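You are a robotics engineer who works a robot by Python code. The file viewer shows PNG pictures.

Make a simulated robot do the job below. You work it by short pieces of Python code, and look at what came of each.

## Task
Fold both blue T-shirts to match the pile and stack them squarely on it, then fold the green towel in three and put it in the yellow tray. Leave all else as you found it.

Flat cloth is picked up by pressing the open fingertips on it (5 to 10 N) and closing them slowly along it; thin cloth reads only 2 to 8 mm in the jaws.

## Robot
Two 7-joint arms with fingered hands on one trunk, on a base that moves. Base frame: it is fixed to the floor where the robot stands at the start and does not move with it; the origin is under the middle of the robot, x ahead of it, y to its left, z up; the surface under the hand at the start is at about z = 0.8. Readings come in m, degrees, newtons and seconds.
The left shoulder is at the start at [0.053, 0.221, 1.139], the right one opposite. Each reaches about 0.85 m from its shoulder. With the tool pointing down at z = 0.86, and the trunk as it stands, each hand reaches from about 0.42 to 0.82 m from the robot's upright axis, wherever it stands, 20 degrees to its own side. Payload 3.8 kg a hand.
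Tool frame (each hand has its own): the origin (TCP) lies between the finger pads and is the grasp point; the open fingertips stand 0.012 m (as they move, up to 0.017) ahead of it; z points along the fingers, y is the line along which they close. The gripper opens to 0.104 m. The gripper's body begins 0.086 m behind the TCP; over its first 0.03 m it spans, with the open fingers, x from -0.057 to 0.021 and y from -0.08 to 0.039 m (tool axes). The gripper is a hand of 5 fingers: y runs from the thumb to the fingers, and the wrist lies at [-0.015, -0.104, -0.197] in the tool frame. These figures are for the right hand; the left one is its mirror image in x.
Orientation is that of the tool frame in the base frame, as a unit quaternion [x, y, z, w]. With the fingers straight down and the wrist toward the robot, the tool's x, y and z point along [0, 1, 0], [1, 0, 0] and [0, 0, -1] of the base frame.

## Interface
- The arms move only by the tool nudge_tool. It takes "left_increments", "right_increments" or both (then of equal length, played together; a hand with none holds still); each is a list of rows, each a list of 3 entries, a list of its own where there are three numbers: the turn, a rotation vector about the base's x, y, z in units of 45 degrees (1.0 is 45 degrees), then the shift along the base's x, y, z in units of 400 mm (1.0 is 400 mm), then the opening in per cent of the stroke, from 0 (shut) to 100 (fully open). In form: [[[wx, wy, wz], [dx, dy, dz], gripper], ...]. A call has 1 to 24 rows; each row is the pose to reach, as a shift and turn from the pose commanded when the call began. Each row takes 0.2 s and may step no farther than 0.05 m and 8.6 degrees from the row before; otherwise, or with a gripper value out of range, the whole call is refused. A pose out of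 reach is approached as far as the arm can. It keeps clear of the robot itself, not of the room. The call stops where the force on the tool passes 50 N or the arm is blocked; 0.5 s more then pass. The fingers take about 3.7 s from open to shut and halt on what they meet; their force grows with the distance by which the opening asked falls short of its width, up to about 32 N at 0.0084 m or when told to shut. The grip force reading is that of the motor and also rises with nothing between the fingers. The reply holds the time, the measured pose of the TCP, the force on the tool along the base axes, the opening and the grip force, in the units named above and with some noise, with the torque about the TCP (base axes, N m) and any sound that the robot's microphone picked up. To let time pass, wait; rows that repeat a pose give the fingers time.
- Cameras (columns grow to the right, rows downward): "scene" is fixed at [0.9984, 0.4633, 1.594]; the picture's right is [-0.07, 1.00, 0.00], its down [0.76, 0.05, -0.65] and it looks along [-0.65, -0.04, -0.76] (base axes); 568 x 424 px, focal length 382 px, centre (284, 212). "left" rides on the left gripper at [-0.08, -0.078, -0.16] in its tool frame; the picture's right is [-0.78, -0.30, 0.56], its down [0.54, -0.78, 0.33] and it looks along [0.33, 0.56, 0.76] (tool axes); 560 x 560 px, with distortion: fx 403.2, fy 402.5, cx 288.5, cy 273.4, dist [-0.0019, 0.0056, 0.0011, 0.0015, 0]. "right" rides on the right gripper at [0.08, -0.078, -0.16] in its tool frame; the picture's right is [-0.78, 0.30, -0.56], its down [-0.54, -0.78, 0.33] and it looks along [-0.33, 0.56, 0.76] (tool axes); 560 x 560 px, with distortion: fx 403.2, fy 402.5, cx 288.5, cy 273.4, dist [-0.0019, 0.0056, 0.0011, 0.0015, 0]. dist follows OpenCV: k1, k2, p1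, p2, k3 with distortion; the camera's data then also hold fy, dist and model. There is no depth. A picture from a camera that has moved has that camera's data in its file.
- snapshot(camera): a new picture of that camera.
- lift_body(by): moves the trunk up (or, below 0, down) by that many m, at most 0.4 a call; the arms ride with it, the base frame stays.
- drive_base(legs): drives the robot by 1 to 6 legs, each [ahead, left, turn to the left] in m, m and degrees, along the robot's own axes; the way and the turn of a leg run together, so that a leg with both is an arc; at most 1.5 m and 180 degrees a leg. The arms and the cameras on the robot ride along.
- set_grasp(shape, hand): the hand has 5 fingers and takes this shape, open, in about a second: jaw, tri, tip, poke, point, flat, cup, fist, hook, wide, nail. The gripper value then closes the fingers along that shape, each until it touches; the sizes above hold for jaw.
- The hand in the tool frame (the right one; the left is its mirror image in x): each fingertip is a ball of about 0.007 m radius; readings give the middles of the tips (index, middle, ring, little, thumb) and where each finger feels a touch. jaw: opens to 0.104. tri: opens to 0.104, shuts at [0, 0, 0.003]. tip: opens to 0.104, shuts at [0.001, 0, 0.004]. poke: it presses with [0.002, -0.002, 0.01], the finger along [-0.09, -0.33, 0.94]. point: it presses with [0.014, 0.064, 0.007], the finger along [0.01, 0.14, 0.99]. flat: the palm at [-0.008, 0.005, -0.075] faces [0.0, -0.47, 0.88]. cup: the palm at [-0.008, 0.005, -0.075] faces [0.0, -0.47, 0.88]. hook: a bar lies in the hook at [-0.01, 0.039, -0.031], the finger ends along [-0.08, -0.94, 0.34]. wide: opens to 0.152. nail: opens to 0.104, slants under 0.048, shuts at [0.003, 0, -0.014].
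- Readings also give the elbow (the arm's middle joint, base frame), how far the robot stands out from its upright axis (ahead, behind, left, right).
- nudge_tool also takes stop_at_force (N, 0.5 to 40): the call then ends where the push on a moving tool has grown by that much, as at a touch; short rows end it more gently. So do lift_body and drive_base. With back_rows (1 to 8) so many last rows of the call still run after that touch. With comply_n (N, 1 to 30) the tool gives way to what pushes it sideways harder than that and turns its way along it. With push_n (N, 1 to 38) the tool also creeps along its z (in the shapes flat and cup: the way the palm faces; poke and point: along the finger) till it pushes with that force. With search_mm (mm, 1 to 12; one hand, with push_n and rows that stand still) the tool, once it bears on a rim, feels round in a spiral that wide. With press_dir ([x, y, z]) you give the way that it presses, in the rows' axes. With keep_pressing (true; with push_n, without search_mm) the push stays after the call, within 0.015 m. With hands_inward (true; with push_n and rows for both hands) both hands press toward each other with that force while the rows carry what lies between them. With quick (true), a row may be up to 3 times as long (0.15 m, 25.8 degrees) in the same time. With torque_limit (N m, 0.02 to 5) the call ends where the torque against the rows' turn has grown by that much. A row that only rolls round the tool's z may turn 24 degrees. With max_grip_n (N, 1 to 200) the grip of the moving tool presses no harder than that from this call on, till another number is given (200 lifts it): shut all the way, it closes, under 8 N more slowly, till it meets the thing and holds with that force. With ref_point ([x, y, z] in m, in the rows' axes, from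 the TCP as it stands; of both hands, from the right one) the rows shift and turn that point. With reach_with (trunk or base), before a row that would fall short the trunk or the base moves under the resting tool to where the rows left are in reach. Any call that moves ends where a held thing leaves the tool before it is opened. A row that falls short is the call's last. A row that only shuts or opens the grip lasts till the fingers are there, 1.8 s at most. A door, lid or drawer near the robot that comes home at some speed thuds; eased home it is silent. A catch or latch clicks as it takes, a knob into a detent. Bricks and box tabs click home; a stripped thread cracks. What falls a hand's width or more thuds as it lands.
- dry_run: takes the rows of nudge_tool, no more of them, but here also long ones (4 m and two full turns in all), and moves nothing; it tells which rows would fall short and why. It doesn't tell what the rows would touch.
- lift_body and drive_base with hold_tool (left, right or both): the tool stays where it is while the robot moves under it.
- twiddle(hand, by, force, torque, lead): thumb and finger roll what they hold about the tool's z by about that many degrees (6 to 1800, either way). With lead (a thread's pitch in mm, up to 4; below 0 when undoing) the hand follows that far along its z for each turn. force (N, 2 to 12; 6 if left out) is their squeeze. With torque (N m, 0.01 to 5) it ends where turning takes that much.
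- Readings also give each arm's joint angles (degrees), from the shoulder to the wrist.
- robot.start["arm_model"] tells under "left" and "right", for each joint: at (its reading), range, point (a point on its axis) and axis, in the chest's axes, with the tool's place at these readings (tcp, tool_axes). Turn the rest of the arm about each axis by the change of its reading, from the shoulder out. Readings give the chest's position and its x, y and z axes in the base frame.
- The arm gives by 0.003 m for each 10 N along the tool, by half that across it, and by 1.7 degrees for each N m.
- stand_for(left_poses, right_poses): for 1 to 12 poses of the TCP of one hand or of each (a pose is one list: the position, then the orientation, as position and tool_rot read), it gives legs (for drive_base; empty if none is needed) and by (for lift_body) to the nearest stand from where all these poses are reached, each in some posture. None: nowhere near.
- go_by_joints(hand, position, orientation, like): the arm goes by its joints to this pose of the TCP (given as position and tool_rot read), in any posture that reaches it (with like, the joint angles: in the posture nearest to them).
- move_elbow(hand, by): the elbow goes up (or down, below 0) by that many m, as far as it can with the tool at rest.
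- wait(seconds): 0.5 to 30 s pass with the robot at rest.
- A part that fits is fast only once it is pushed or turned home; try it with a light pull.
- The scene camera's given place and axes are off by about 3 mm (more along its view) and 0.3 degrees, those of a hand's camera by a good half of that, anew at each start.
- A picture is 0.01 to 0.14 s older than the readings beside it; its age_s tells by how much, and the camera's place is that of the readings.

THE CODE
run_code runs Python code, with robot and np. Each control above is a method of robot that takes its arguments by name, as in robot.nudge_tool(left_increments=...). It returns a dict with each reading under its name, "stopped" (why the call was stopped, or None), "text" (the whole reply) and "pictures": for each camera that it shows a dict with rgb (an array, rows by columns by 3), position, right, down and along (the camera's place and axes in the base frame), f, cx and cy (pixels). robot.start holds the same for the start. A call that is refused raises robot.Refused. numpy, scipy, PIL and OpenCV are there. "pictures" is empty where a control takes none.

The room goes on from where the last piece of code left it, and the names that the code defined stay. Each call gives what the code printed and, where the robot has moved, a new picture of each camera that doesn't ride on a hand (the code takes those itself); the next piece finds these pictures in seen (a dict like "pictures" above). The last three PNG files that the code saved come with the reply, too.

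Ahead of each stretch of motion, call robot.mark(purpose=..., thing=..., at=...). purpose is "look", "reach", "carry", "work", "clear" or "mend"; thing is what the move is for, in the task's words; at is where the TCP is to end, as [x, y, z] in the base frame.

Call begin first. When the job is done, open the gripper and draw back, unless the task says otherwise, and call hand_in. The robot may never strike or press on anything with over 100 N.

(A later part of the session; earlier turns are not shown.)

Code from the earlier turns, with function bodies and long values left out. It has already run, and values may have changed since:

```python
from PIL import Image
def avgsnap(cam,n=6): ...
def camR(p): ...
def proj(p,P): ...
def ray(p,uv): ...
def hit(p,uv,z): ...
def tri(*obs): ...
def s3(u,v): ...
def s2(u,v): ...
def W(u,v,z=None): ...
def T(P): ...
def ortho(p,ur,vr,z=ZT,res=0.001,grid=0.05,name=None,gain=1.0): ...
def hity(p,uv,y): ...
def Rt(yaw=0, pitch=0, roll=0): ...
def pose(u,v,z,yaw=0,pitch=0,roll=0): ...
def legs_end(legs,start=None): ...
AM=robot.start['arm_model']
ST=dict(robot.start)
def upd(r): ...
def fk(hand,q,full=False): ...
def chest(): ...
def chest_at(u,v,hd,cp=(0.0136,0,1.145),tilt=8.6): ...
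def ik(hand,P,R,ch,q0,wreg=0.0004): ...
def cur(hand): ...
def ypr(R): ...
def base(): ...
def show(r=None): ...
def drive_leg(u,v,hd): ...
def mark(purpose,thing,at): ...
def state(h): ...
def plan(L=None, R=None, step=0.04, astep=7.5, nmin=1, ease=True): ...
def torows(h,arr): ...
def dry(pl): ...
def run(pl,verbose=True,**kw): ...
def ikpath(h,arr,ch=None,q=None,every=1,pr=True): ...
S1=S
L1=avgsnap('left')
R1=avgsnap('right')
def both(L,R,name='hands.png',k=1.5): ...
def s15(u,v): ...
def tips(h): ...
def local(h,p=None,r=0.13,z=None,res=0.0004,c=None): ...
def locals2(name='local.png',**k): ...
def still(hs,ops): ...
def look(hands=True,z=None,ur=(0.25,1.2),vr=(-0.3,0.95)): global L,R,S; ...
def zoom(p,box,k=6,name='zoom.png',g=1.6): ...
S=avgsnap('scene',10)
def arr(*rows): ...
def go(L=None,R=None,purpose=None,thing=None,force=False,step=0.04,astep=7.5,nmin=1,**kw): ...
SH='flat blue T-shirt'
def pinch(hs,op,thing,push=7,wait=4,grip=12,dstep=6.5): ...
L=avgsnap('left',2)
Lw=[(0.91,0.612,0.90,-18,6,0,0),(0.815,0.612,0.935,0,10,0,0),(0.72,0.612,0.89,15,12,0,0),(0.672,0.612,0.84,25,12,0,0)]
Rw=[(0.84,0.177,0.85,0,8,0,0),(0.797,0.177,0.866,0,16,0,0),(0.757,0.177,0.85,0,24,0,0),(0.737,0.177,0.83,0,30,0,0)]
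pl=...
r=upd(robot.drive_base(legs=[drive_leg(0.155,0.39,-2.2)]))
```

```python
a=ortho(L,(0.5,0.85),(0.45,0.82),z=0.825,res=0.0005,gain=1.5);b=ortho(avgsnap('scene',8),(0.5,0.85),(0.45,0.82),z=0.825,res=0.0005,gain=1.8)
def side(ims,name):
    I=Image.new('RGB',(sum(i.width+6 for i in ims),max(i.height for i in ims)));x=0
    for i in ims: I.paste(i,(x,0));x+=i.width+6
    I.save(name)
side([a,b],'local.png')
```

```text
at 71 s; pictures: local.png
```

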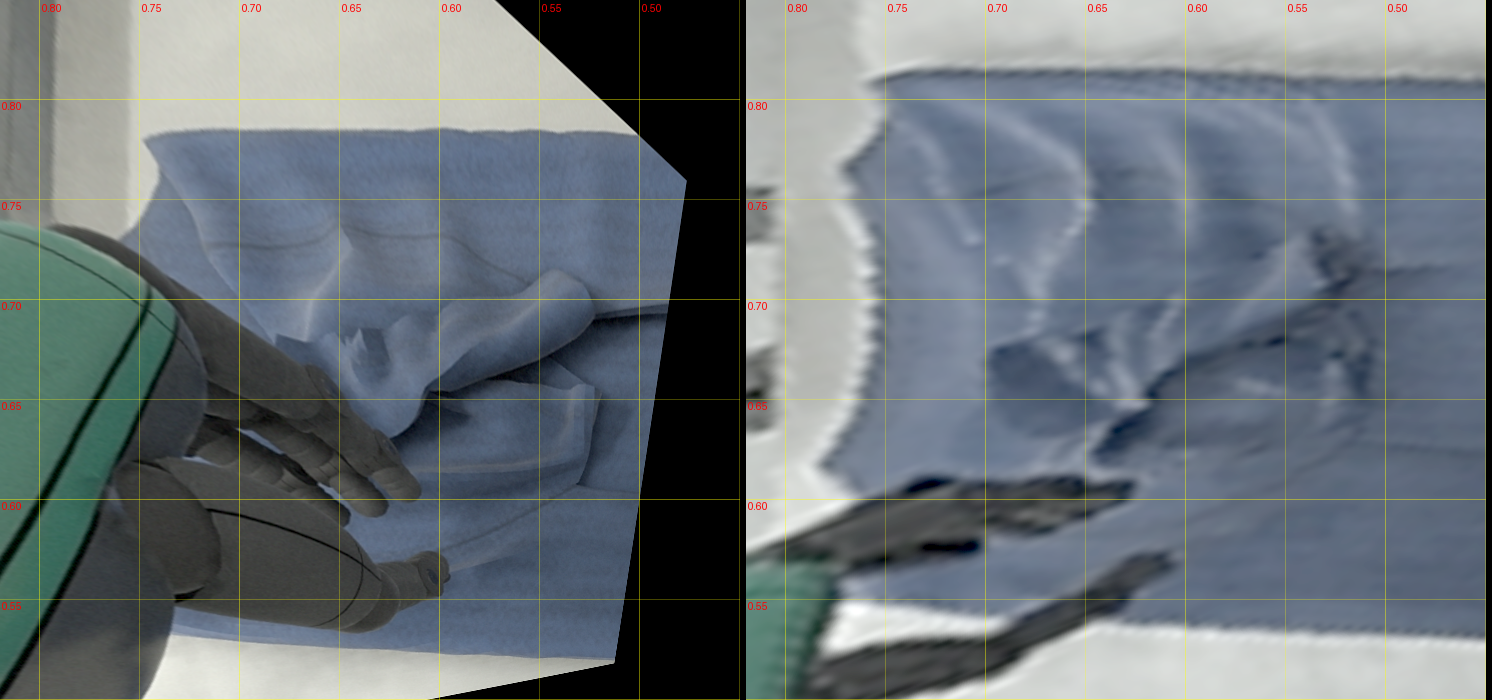

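```python
go(L=[(0.62,0.606,0.872,27,3,0,16),(0.72,0.606,0.868,30,0,0,10),(0.742,0.606,0.827,30,0,0,8)],R=[(0.63,0.165,0.85,-5,9,0,28),(0.60,0.165,0.87,-12,4,0,34),(0.58,0.165,0.88,-20,0,0,38)],purpose='mend',thing=SH,step=0.035)
go(L=[(0.68,0.573,0.829,30,0,0,8),(0.62,0.54,0.829,30,0,0,8),(0.605,0.525,0.87,28,0,0,12)],purpose='mend',thing=SH,step=0.014)
look();zoom(S,(300,40,548,240),k=5)
```

```text
stopped: None []
t 72.6 base [ 0.155  0.391 -2.2  ] trunk [-0.218, 0.238] out [0.62, 0.38, 0.45, 0.5]
left [0.744 0.606 0.826] [30.  -0.2  0.1] F [-0.  -0.1  0.3] gap 0.009 gf 0.1 q [ 43  34 -35  99  13 -92  62] el [0.38 0.75 0.94]
right [0.582 0.165 0.879] [-20.1   0.1   0. ] F [ 0.1  0.  -0.4] gap 0.0398 gf 0.1 q [  26   46  -27  137   21 -102   62] el [ 0.28 -0.04  0.94]
stopped: None []
t 76.0 base [ 0.155  0.391 -2.2  ] trunk [-0.218, 0.238] out [0.5, 0.38, 0.43, 0.5]
left [0.605 0.526 0.87 ] [28.   0.3 -0.3] F [-0.1 -0.  -0.3] gap 0.0123 gf 0.0 q [  34   33  -40  130    7 -114   72] el [0.35 0.74 0.92]
right [0.582 0.165 0.879] [-20.    0.1   0. ] F [ 0.1  0.  -0.3] gap 0.0398 gf 0.0 q [  26   46  -27  136   21 -102   61] el [ 0.28 -0.04  0.95]
at 76 s; pictures: scene, map.png, hands.png, zoom.png
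```

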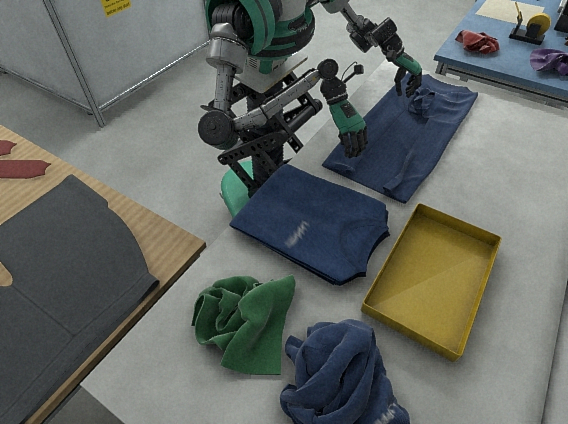

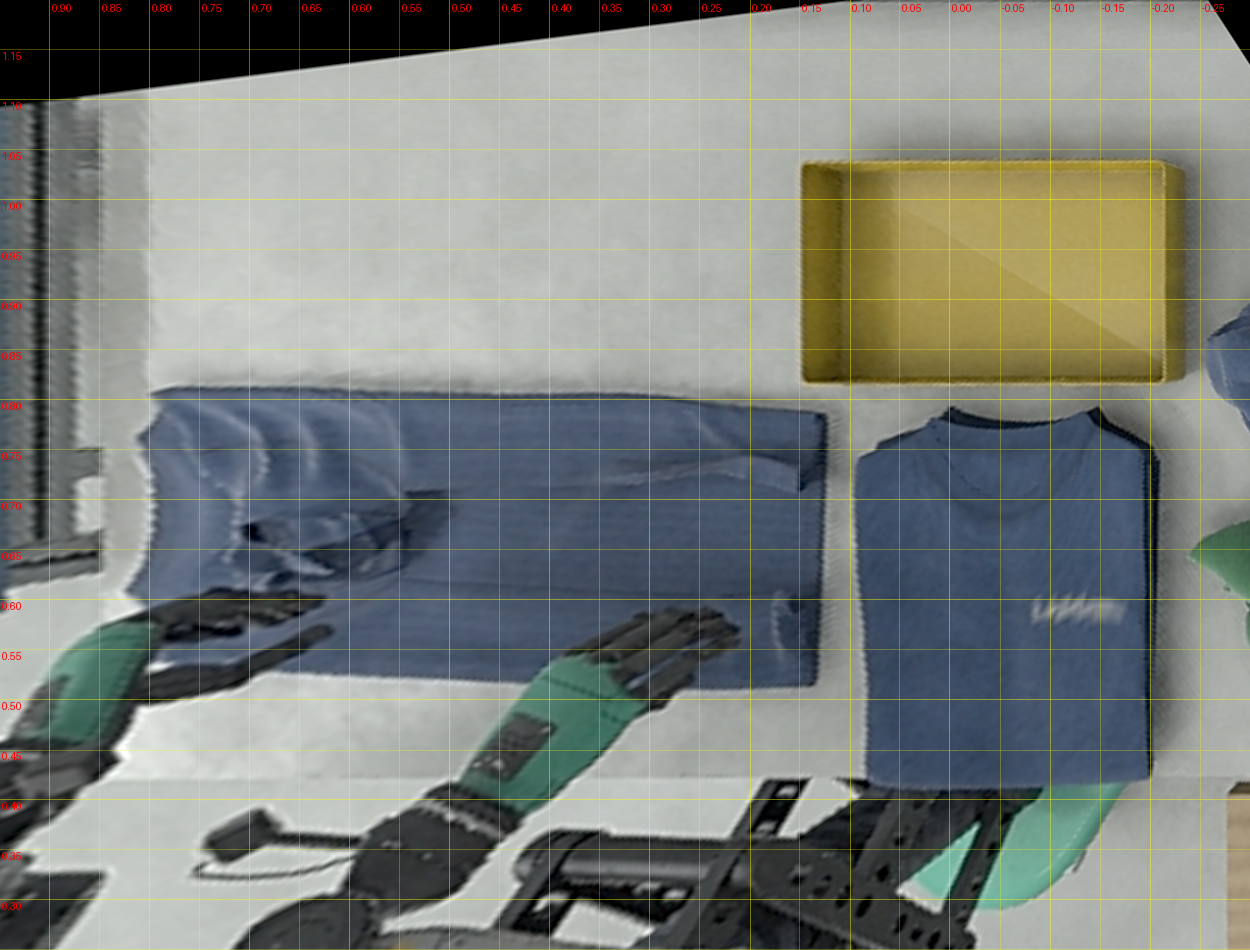

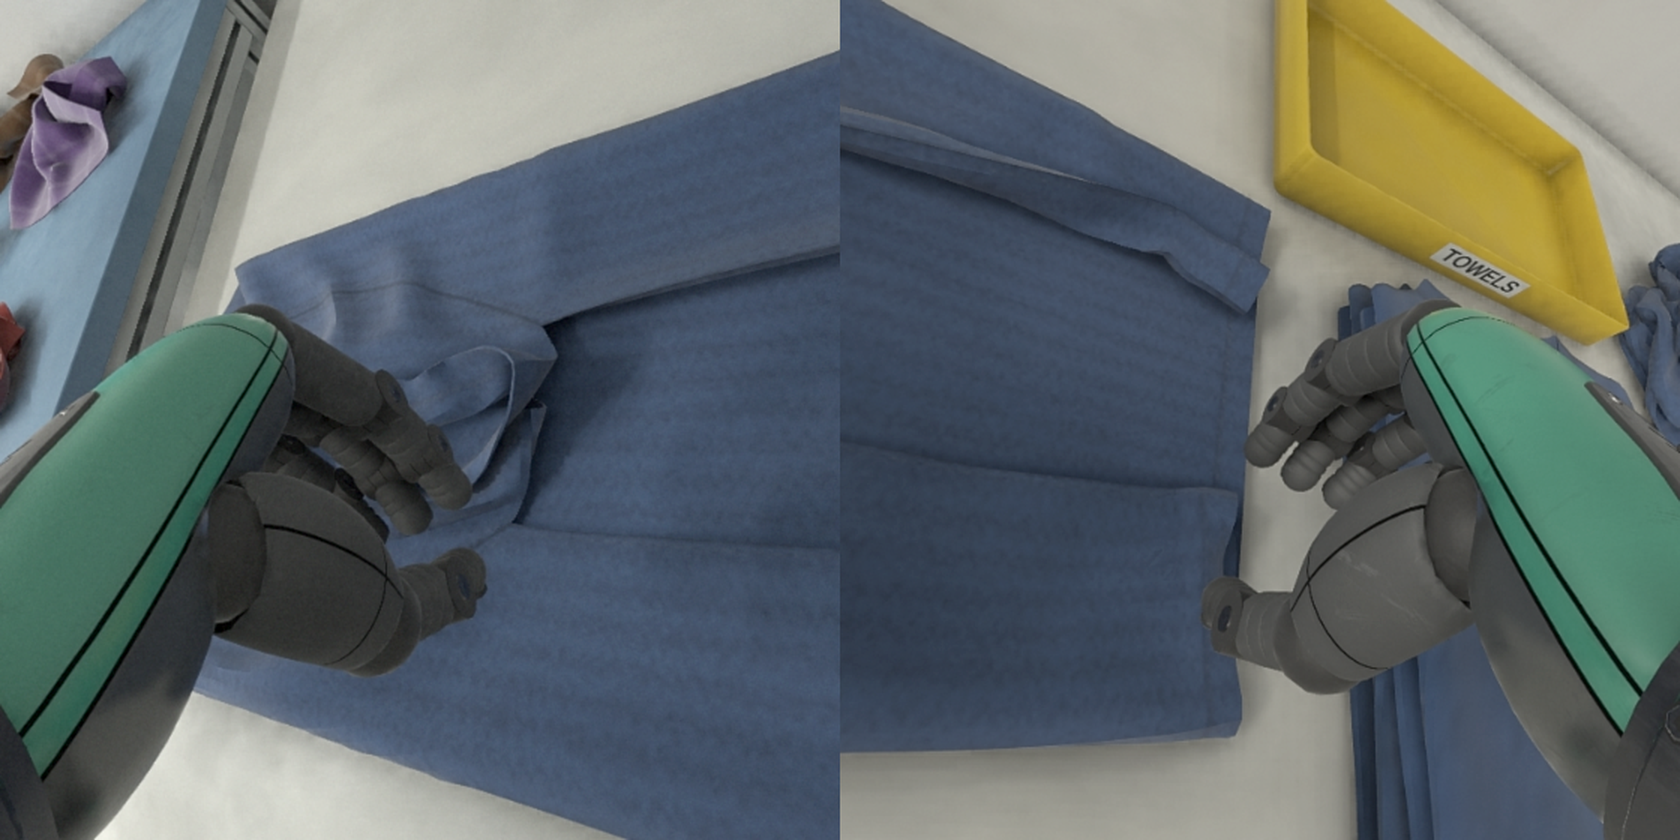

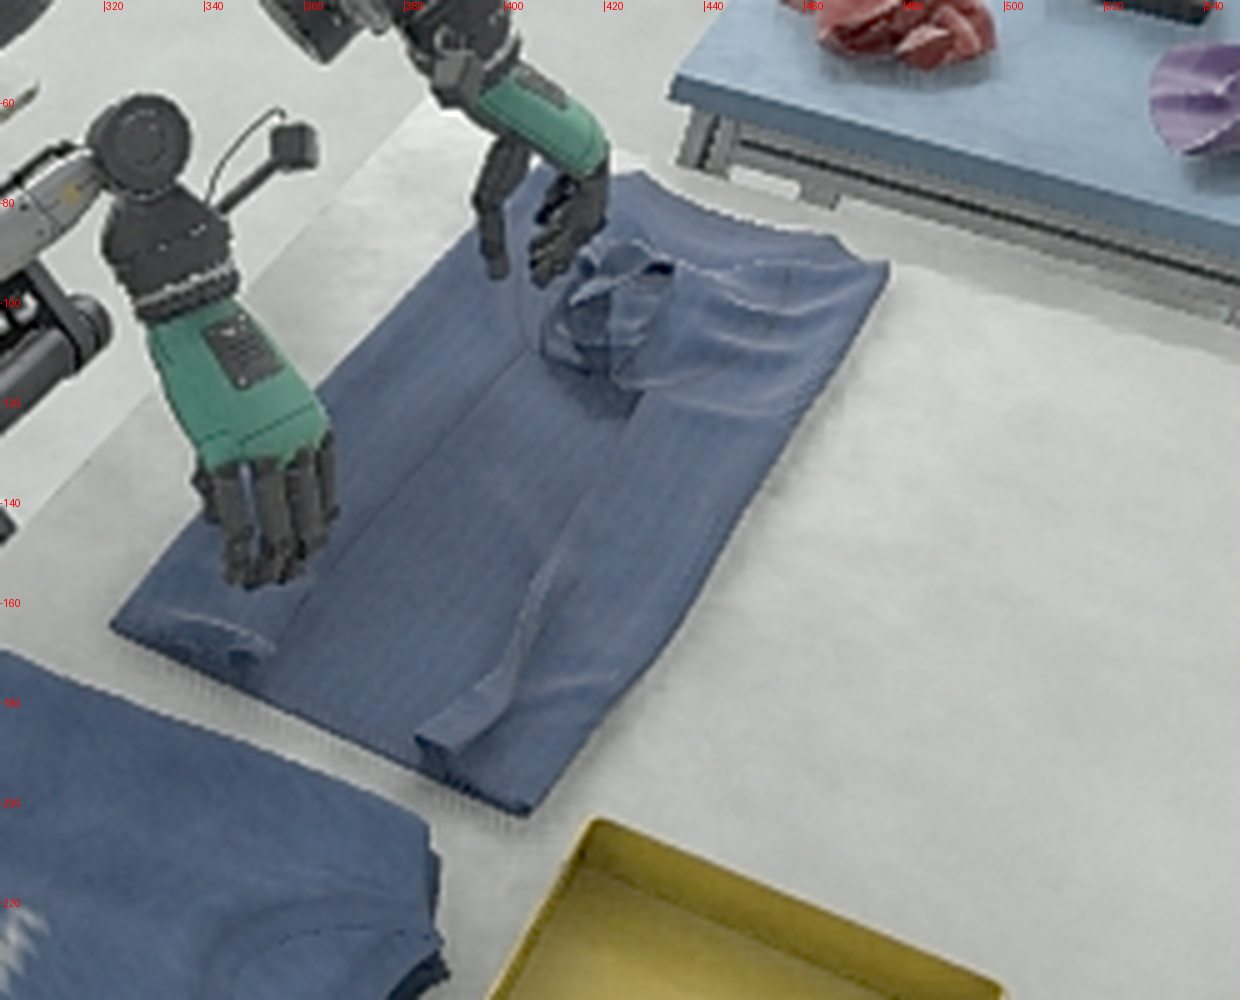

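```python
a=ortho(S1,(-0.7,0.6),(-0.2,1.2),z=0.22,res=0.002,grid=0.1,gain=1.3)
b=ortho(L1,(-0.2,1.3),(0.4,1.9),z=0.03,res=0.002,grid=0.1,gain=1.3)
side([a,b],'floor.png')
a=ortho(R1,(-0.2,1.3),(-0.9,0.6),z=0.03,res=0.002,grid=0.1,gain=1.3)
b=ortho(S1,(-2.5,0.6),(-0.2,3.0),z=0.0,res=0.004,grid=0.2,gain=1.3)
side([a,b],'floor2.png')
for u,v,hd in ((0.75,0.8,-90),(0.55,0.8,-90)):
    r=robot.stand_for(left_poses=[pose(0.76,v,0.83,-90)],right_poses=[pose(0.55,v,0.83,-90)]);print(r['legs'],r['by'],legs_end(r['legs'],ST['robot x, y, heading']))
```

```text
[[-0.075, 0.45, 0.0], [0.0, 0.0, -15.0]] -0.2 (array([0.097, 0.843]), -17.2)
[[-0.075, 0.45, 0.0], [0.0, 0.0, -15.0]] -0.2 (array([0.097, 0.843]), -17.2)
at 76 s; pictures: scene, floor.png, floor2.png
```

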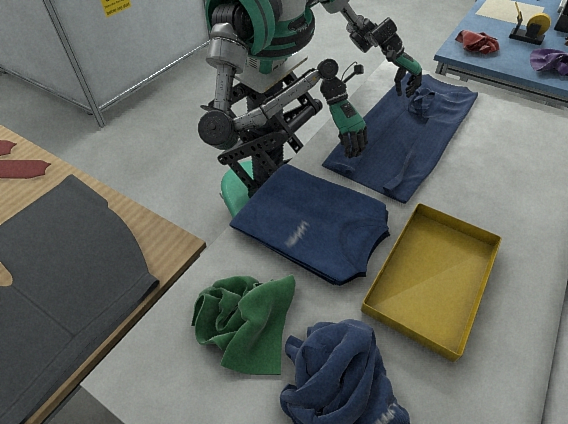

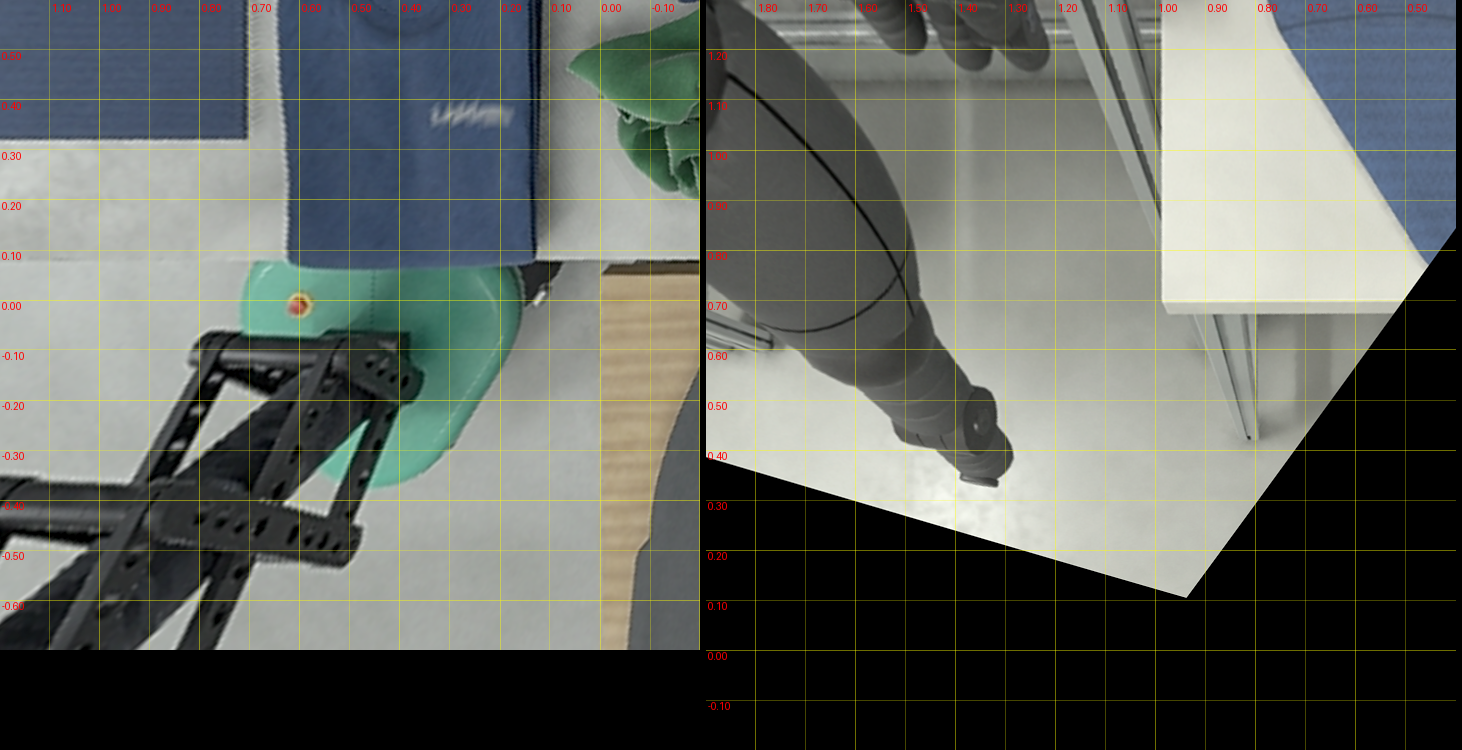

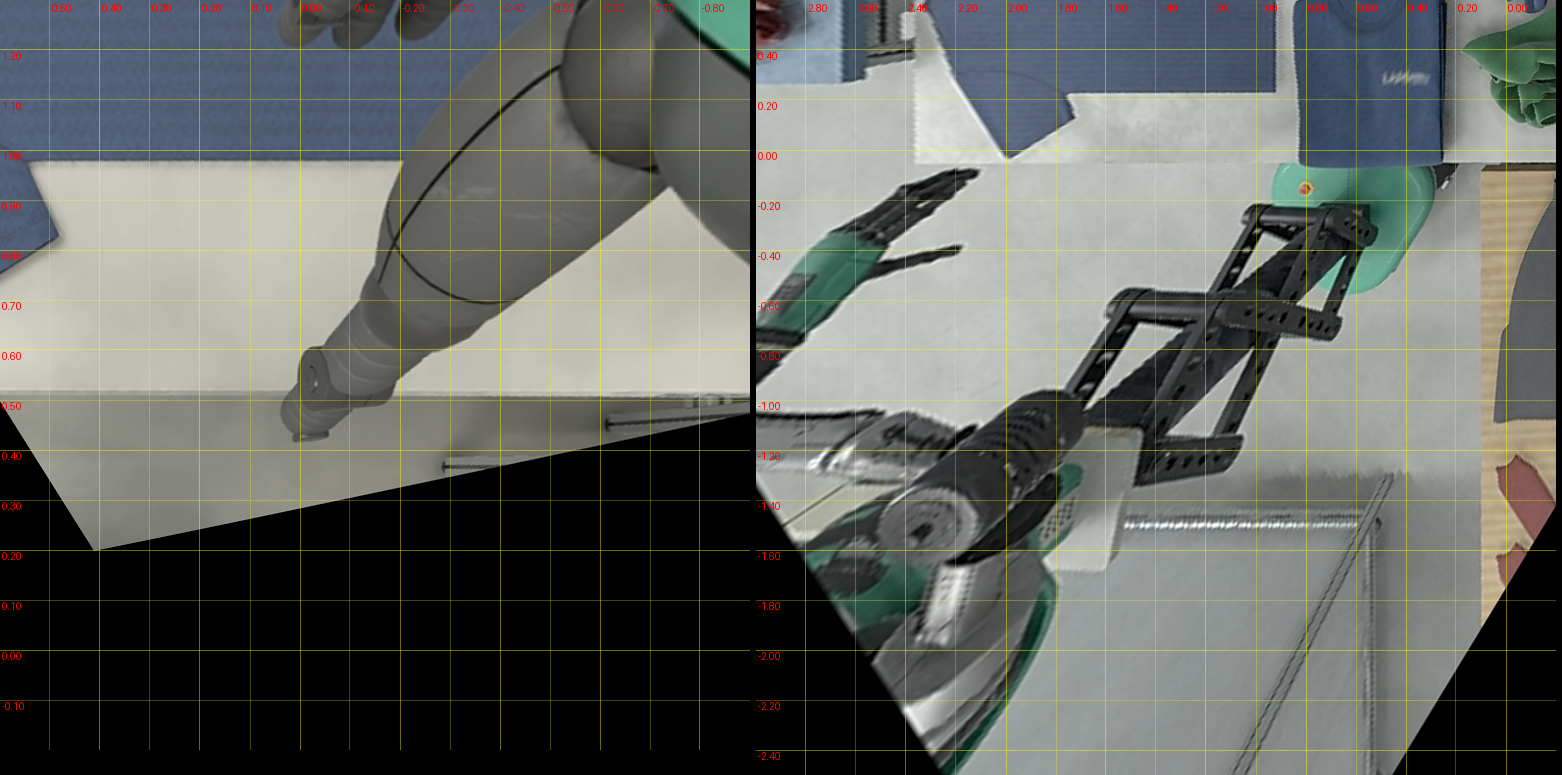

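```python
LEGS=[(0.42,0.80),(0.42,0.84),(0.47,0.80),(0.44,-0.60),(0.39,-0.28),(0.35,-0.28)]
def base_clear(bu,bv,hd):
    cs=[np.array([bu,bv])+0.15*np.array([np.cos(np.radians(hd+a)),np.sin(np.radians(hd+a))]) for a in(60,-60,180)]
    d=min(np.linalg.norm(c-np.array(l)) for c in cs for l in LEGS)-0.17
    # scissor lift against table tops
    a=np.radians(hd);cor=[np.array([bu,bv])+x*np.array([np.cos(a),np.sin(a)])+y*np.array([-np.sin(a),np.cos(a)]) for x in(0.12,-0.2) for y in(0.13,-0.13)]
    return round(d,3),round(min(min(0.41-c[0],c[1]+0.275) for c in cor),3)
QN=np.array([50,35,-35,80,35,-70,30.])
def feas(h,poses,b,q0=None,tilt=8.6,cp=(0.0136,0,1.145)):
    ch=chest_at(*b,cp=cp,tilt=tilt);q=QN.copy() if q0 is None else q0;rg=np.array(AM[h]['range']);res=[]
    for a in poses:
        q,e,ea,el=ik(h,W(*a[:3]),Rt(*a[3:6]),ch,q)
        m=np.minimum(q-rg[:,0],rg[:,1]-q);m[3]=min(q[3]-20,rg[3,1]-q[3])
        res.append((e+ea*0.003,m.min(),q.round().astype(int),T(el).round(2)))
    return res
def report(b,Lp,Rp,full=False):
    o=[]
    for h,ps in(('left',Lp),('right',Rp)):
        if ps is None: continue
        r=feas(h,ps,b);o.append(h[0]+' '+' '.join('%.0f/%.0f'%(x[0]*1000,x[1]) for x in r))
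        if full:
            for x in r: print('   ',h,x[2],x[3])
    print(b,base_clear(*b),' | '.join(o))
print('half fold, left far -90, right near +90')
Lp=[(0.755,0.16,0.81,-90,0,0),(0.76,0.3,1.0,-90,10,0),(0.765,0.47,1.03,-90,15,0),(0.77,0.64,0.97,-90,20,0),(0.775,0.76,0.84,-90,25,0)]
Rp=[(0.548,0.16,0.81,90,0,0),(0.553,0.3,1.0,90,0,0),(0.558,0.47,1.03,90,-5,0),(0.563,0.64,0.97,90,-10,0),(0.568,0.76,0.84,90,-15,0)]
for b in [(0.155,0.39,-2),(0.22,0.39,0),(0.22,0.3,0),(0.2,0.45,0),(0.13,0.65,0),(0.2,0.2,0)]: report(b,Lp,Rp)
print('right -90')
Rp2=[(0.548,0.16,0.81,-90,0,0),(0.553,0.3,1.0,-90,10,0),(0.558,0.47,1.03,-90,15,0),(0.563,0.64,0.97,-90,20,0),(0.568,0.76,0.84,-90,25,0)]
for b in [(0.155,0.39,-2),(0.2,0.45,-30),(0.2,0.5,-45),(0.15,0.55,-30),(0.08,0.85,-15),(0.06,0.95,-30),(0.12,0.9,0)]: report(b,Lp,Rp2)
print('pick')
for b in [(0.2,0.45,-30),(0.2,0.5,-45),(0.15,0.55,-30),(0.1,0.65,-45),(0.13,0.65,-20),(0.13,0.65,0),(0.1,0.75,-30)]: report(b,[(0.765,0.49,0.81,-90,0,0),(0.765,0.6,1.1,-90,0,0)],[(0.555,0.49,0.81,-90,0,0),(0.555,0.6,1.1,-90,0,0)])
```

```text
half fold, left far -90, right near +90
(0.155, 0.39, -2) (np.float64(0.168), np.float64(0.131)) l 41/-2 0/30 0/37 0/20 53/-9 | r 0/31 0/15 0/15 0/3 103/3
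(0.22, 0.39, 0) (np.float64(0.137), np.float64(0.07)) l 3/3 0/42 0/41 0/30 10/-9 | r 0/19 0/11 0/28 0/12 80/3
(0.22, 0.3, 0) (np.float64(0.221), np.float64(0.07)) l 0/21 0/29 0/17 0/6 56/-9 | r 0/14 0/15 0/21 35/3 166/3
(0.2, 0.45, 0) (np.float64(0.094), np.float64(0.09)) l 56/3 0/29 0/43 0/34 0/-3 | r 0/28 0/15 0/25 0/24 29/3
(0.13, 0.65, 0) (np.float64(0.046), np.float64(0.16)) l 262/3 114/3 23/-9 14/-15 9/-9 | r 0/11 0/5 0/6 0/13 0/27
(0.2, 0.2, 0) (np.float64(0.188), np.float64(0.09)) l 0/29 0/16 0/3 32/-9 126/-9 | r 0/20 0/23 0/7 131/3 270/3
right -90
(0.155, 0.39, -2) (np.float64(0.168), np.float64(0.131)) l 41/-2 0/30 0/37 0/20 53/-9 | r 0/3 0/3 42/3 188/3 310/3
(0.2, 0.45, -30) (np.float64(0.119), np.float64(0.041)) l 0/36 0/29 0/17 0/3 0/3 | r 0/3 0/3 89/3 255/3 341/3
(0.2, 0.5, -45) (np.float64(0.102), np.float64(0.033)) l 0/49 0/34 0/13 0/3 0/3 | r 0/3 0/3 106/3 265/3 291/3
(0.15, 0.55, -30) (np.float64(0.054), np.float64(0.091)) l 35/-9 0/49 0/49 0/22 0/3 | r 0/3 0/3 32/3 182/3 289/3
(0.08, 0.85, -15) (np.float64(0.091), np.float64(0.18)) l 387/3 228/3 102/-9 20/-9 10/-9 | r 0/24 0/3 0/3 60/3 81/3
(0.06, 0.95, -30) (np.float64(0.125), np.float64(0.181)) l 417/-6 258/-9 122/-9 23/-9 0/-12 | r 101/-9 0/4 0/3 0/3 33/3
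(0.12, 0.9, 0) (np.float64(0.057), np.float64(0.17)) l 499/3 333/3 176/3 61/-5 38/-9 | r 0/41 0/5 1/3 0/3 0/3
pick
(0.2, 0.45, -30) (np.float64(0.119), np.float64(0.041)) l 0/44 0/18 | r 61/3 140/3
(0.2, 0.5, -45) (np.float64(0.102), np.float64(0.033)) l 0/35 0/25 | r 77/3 140/3
(0.15, 0.55, -30) (np.float64(0.054), np.float64(0.091)) l 0/39 0/6 | r 4/3 83/3
(0.1, 0.65, -45) (np.float64(0.037), np.float64(0.133)) l 0/42 0/9 | r 36/3 100/3
(0.13, 0.65, -20) (np.float64(0.013), np.float64(0.123)) l 0/26 0/10 | r 0/3 0/3
(0.13, 0.65, 0) (np.float64(0.046), np.float64(0.16)) l 44/-9 15/-9 | r 0/3 0/3
(0.1, 0.75, -30) (np.float64(0.021), np.float64(0.141)) l 5/-9 0/18 | r 0/3 0/3
at 76 s; pictures: none, as the robot has not moved
```

```python
Lp=[(0.755,0.16,0.81,-90,0,0),(0.758,0.27,0.99,-90,10,0)];Rp=[(0.548,0.16,0.81,90,0,0),(0.551,0.27,0.99,90,0,0)]
for b in [(0.17,0.25,0),(0.17,0.3,0),(0.16,0.28,0),(0.16,0.33,0)]: report(b,Lp,Rp)
Lp=[(0.768,0.56,1.0,-90,15,0),(0.775,0.735,0.84,-85,15,0),(0.775,0.8,0.84,-80,10,0)];Rp=[(0.56,0.56,1.0,90,-5,0),(0.568,0.735,0.84,90,-15,0),(0.568,0.8,0.84,90,0,0)]
for b in [(0.17,0.55,0),(0.16,0.55,0),(0.16,0.58,0),(0.16,0.55,8)]: report(b,Lp,Rp,True)
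print('pick')
for b in [(0.16,0.55,0),(0.16,0.55,-15),(0.15,0.58,-25)]:
    for y in(-60,-75): report(b,[(0.765,0.48,0.81,-80,0,0),(0.765,0.48,1.0,-80,25,0)],[(0.555,0.48,0.81,y,0,0),(0.555,0.48,1.0,y,25,0)],True)
```

```text
(0.17, 0.25, 0) (np.float64(0.244), np.float64(0.12)) l 0/16 0/19 | r 0/25 0/22
(0.17, 0.3, 0) (np.float64(0.239), np.float64(0.12)) l 0/4 0/20 | r 0/25 0/20
(0.16, 0.28, 0) (np.float64(0.262), np.float64(0.13)) l 0/3 0/19 | r 0/27 0/20
(0.16, 0.33, 0) (np.float64(0.217), np.float64(0.13)) l 16/-7 0/34 | r 0/28 0/18
    left [ 72   8 -25  61  77 -93 -56] [0.49 0.8  1.03]
    left [ 58  22 -18  53  80 -91 -80] [0.45 0.87 0.98]
    left [ 58  28 -18  53  78 -92 -79] [0.44 0.9  0.99]
    right [  64   21  -41  115   78 -100  -15] [0.47 0.24 1.  ]
    right [ 64  -6 -67  80  56 -85 -17] [0.47 0.39 0.99]
    right [ 59  -9 -64  76  56 -71 -21] [0.45 0.4  0.97]
(0.17, 0.55, 0) (np.float64(0.042), np.float64(0.12)) l 0/22 0/24 0/23 | r 0/15 0/17 0/14
    left [ 74   7 -24  57  76 -93 -59] [0.49 0.79 1.04]
    left [ 61  21 -18  47  79 -91 -83] [0.45 0.87 0.99]
    left [ 61  26 -18  48  77 -92 -81] [0.44 0.89 1.  ]
    right [  64   20  -41  112   78 -101  -16] [0.46 0.24 1.  ]
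    right [ 64  -7 -66  78  56 -85 -18] [0.46 0.39 0.99]
    right [ 60 -10 -63  74  56 -71 -23] [0.44 0.4  0.97]
(0.16, 0.55, 0) (np.float64(0.051), np.float64(0.13)) l 0/22 0/24 0/23 | r 0/14 0/16 0/13
    left [ 75   4 -25  55  75 -91 -58] [0.49 0.81 1.04]
    left [ 60  19 -19  50  78 -89 -80] [0.45 0.89 0.99]
    left [ 59  25 -18  52  76 -90 -78] [0.44 0.91 0.99]
    right [  62   25  -38  115   80 -101  -18] [0.45 0.25 1.  ]
    right [ 62  -1 -64  84  56 -87 -19] [0.46 0.39 0.98]
    right [ 58  -5 -62  81  56 -73 -23] [0.44 0.41 0.96]
(0.16, 0.58, 0) (np.float64(0.036), np.float64(0.13)) l 0/24 0/26 0/25 | r 0/14 0/22 0/18
    left [ 82  -7 -23  38  72 -92 -67] [0.47 0.77 1.08]
    left [ 76   7 -21  21  74 -89 -94] [0.45 0.84 1.05]
    left [ 75  12 -22  24  72 -90 -91] [0.45 0.86 1.05]
    right [  60   30  -36  120   80 -100  -12] [0.48 0.24 1.  ]
    right [ 62   3 -63  87  55 -86 -14] [0.48 0.38 0.98]
    right [ 58   0 -60  83  54 -72 -17] [0.47 0.4  0.96]
(0.16, 0.55, 8) (np.float64(0.062), np.float64(0.113)) l 0/16 0/1 0/4 | r 0/15 0/26 0/23
pick
    left [ 65  -3 -39  46  60 -72 -53] [0.47 0.74 1.  ]
    left [ 65   3 -24  68  73 -78 -47] [0.47 0.77 1.  ]
    right [  88   23 -103  115   57 -112  153] [0.49 0.24 1.08]
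    right [ 138    1 -117  115   97 -112  158] [0.45 0.35 1.31]
(0.16, 0.55, 0) (np.float64(0.051), np.float64(0.13)) l 0/20 0/26 | r 0/3 0/3
    left [ 65  -3 -39  46  60 -72 -53] [0.47 0.74 1.  ]
    left [ 65   3 -24  68  73 -78 -47] [0.47 0.77 1.  ]
    right [  91   19 -105  108   69 -112  166] [0.49 0.26 1.09]
    right [ 140   -5 -122  105  110 -112  162] [0.44 0.38 1.32]
(0.16, 0.55, 0) (np.float64(0.051), np.float64(0.13)) l 0/20 0/26 | r 0/3 0/3
    left [ 55  22 -37  72  64 -73 -41] [0.5  0.78 0.96]
    left [ 55  26 -20  88  80 -74 -38] [0.5  0.81 0.97]
    right [  84    7 -100  103   50 -112  141] [0.43 0.24 1.06]
    right [ 134  -11 -111  105   89 -112  148] [0.4  0.34 1.29]
(0.16, 0.55, -15) (np.float64(0.041), np.float64(0.1)) l 0/42 0/41 | r 0/3 0/3
    left [ 55  22 -37  72  64 -73 -41] [0.5  0.78 0.96]
    left [ 55  26 -20  88  80 -74 -38] [0.5  0.81 0.97]
    right [  88    2 -103   96   63 -112  155] [0.44 0.27 1.08]
    right [ 137  -18 -116   93  103 -112  152] [0.39 0.38 1.3 ]
(0.16, 0.55, -15) (np.float64(0.041), np.float64(0.1)) l 0/42 0/41 | r 0/3 0/3
    left [ 50  32 -33  78  66 -71 -36] [0.52 0.8  0.96]
    left [ 49  36 -15  94  81 -71 -33] [0.52 0.83 0.97]
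    right [  77    2  -94   97   38 -112  126] [0.36 0.26 1.03]
    right [ 129  -13 -107  101   78 -112  140] [0.37 0.34 1.27]
(0.15, 0.58, -25) (np.float64(0.029), np.float64(0.096)) l 0/44 0/44 | r 0/3 0/3
    left [ 50  32 -33  78  66 -71 -36] [0.52 0.8  0.96]
    left [ 49  36 -15  94  81 -71 -33] [0.52 0.83 0.97]
    right [  84   -4  -99   89   54 -112  143] [0.38 0.28 1.06]
    right [ 133  -20 -112   90   93 -112  145] [0.36 0.38 1.28]
(0.15, 0.58, -25) (np.float64(0.029), np.float64(0.096)) l 0/44 0/44 | r 0/3 6/3
at 76 s; pictures: none, as the robot has not moved
```

```python
mark('reach',SH,(0.75,0.16,0.87))
r=upd(robot.drive_base(legs=[drive_leg(0.172,0.25,0)]))
go(L=[(0.70,0.29,0.89,-35,0,0,30),(0.75,0.162,0.868,-90,0,0,40)],R=[(0.575,0.10,0.885,35,0,0,40),(0.55,0.165,0.868,90,0,0,40)],purpose='reach',thing=SH,astep=8.3)
L=avgsnap('left',3);R=avgsnap('right',3);both(L,R);locals2(z=0.806)
```

```text
stopped: None []
t 81.4 base [0.175 0.246 0.   ] trunk [-0.219, 0.238] out [0.65, 0.38, 0.32, 0.49]
left [0.75  0.163 0.868] [-90.2  -0.1  -0.4] F [-0.4 -0.1  0. ] gap 0.0407 gf 0.1 q [ 71   0 -47  53  71 -79 -53] el [0.49 0.45 1.02]
right [0.55  0.166 0.868] [90.  -0.1 -0.1] F [ 0.1 -0.3 -0.2] gap 0.0418 gf 0.0 q [ 38  45 -36 123  80 -81 -35] el [ 0.35 -0.17  0.96]
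at 81 s; pictures: scene, hands.png, local.png
```

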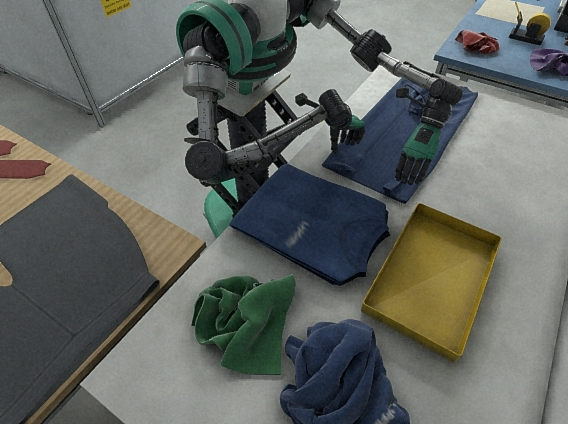

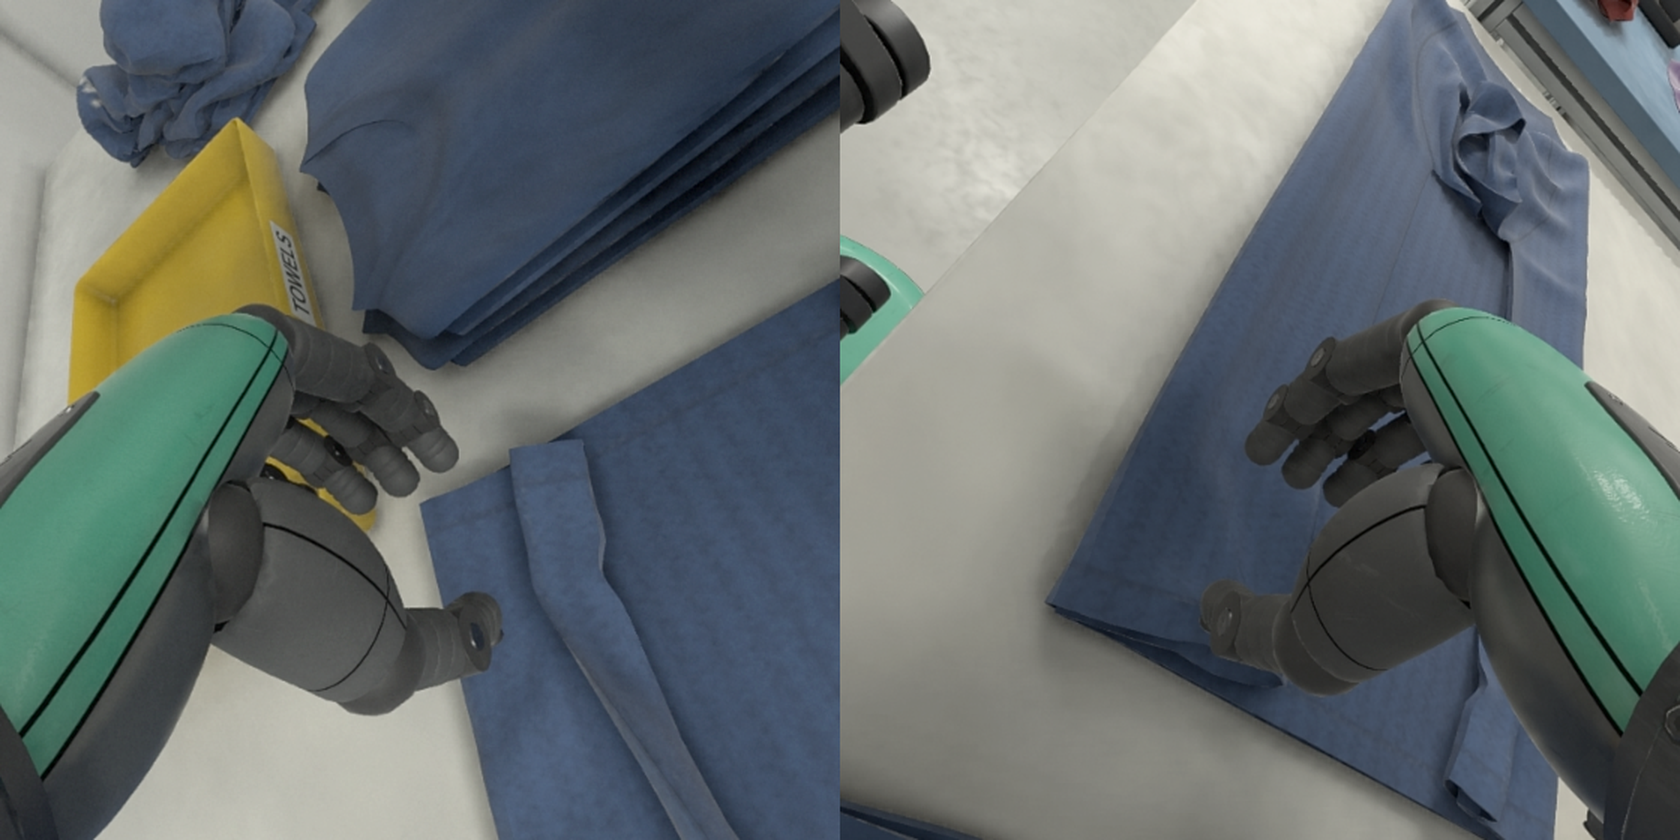

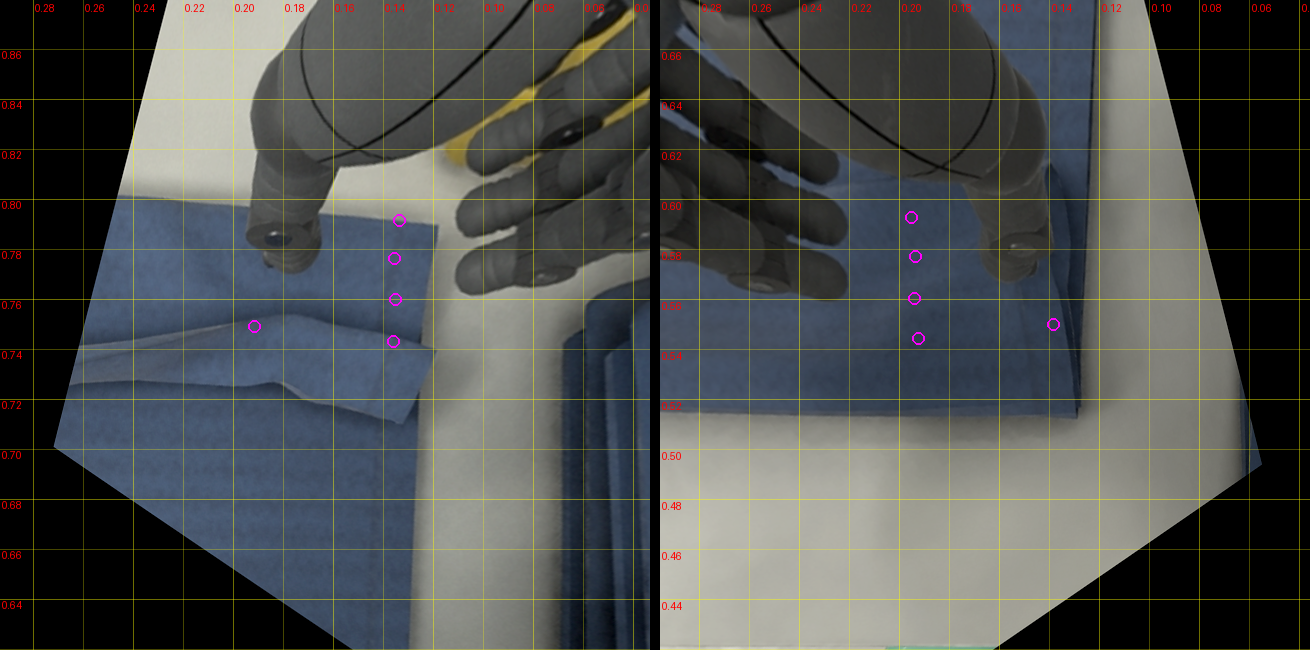

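```python
go(L=[(0.758,0.16,0.816,-90,1,0,40)],R=[(0.545,0.167,0.816,90,1,0,40)],purpose='reach',thing=SH,step=0.02)
pinch(['left','right'],40,SH,push=8,wait=5,grip=20)
go(L=[(0.758,0.172,0.86,-90,3,0,0)],R=[(0.545,0.178,0.86,90,0,0,0)],purpose='work',thing=SH,step=0.015)
look();zoom(S,(300,40,548,240),k=5)
```

```text
stopped: None []
t 82.6 base [0.175 0.246 0.   ] trunk [-0.219, 0.238] out [0.65, 0.38, 0.32, 0.49]
left [0.758 0.16  0.816] [-90.1   0.8   0.3] F [-0.4 -0.3  0.2] gap 0.0407 gf 0.2 q [ 70  -2 -50  44  74 -72 -60] el [0.49 0.44 1.02]
right [0.545 0.168 0.815] [90.   0.8  0. ] F [-0.1 -0.3  0.3] gap 0.0418 gf 0.0 q [ 32  46 -39 121  76 -75 -41] el [ 0.33 -0.17  0.95]
stopped: None [('left_mean force', [0.12, -0.24, 6.71]), ('right_mean force', [-0.11, 0.24, 6.83])]
t 86.5 base [0.175 0.246 0.   ] trunk [-0.219, 0.238] out [0.65, 0.38, 0.32, 0.49]
left [0.758 0.158 0.811] [-90.2   1.2   0.5] F [-0.8 -0.3  8.5] gap 0.0097 gf 20.1 q [ 70  -2 -50  43  74 -72 -61] el [0.49 0.43 1.02]
right [0.545 0.168 0.811] [90.   1.6 -0. ] F [ 1.2 -0.3 10. ] gap 0.0101 gf 20.1 q [ 31  46 -38 120  76 -74 -42] el [ 0.33 -0.17  0.95]
stopped: None []
t 88.9 base [0.175 0.246 0.   ] trunk [-0.219, 0.238] out [0.65, 0.38, 0.32, 0.48]
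left [0.758 0.173 0.854] [-89.8   2.5  -0.3] F [-0.4 -0.2 -0.4] gap 0.0046 gf 19.4 q [ 70   2 -48  51  75 -76 -57] el [0.49 0.45 1.02]
right [0.545 0.177 0.854] [90.  -0.5  0.1] F [ 0.1  0.  -0.3] gap 0.0055 gf 19.4 q [ 38  44 -38 123  77 -80 -34] el [ 0.35 -0.16  0.96]
at 90 s; pictures: scene, map.png, hands.png, zoom.png
```

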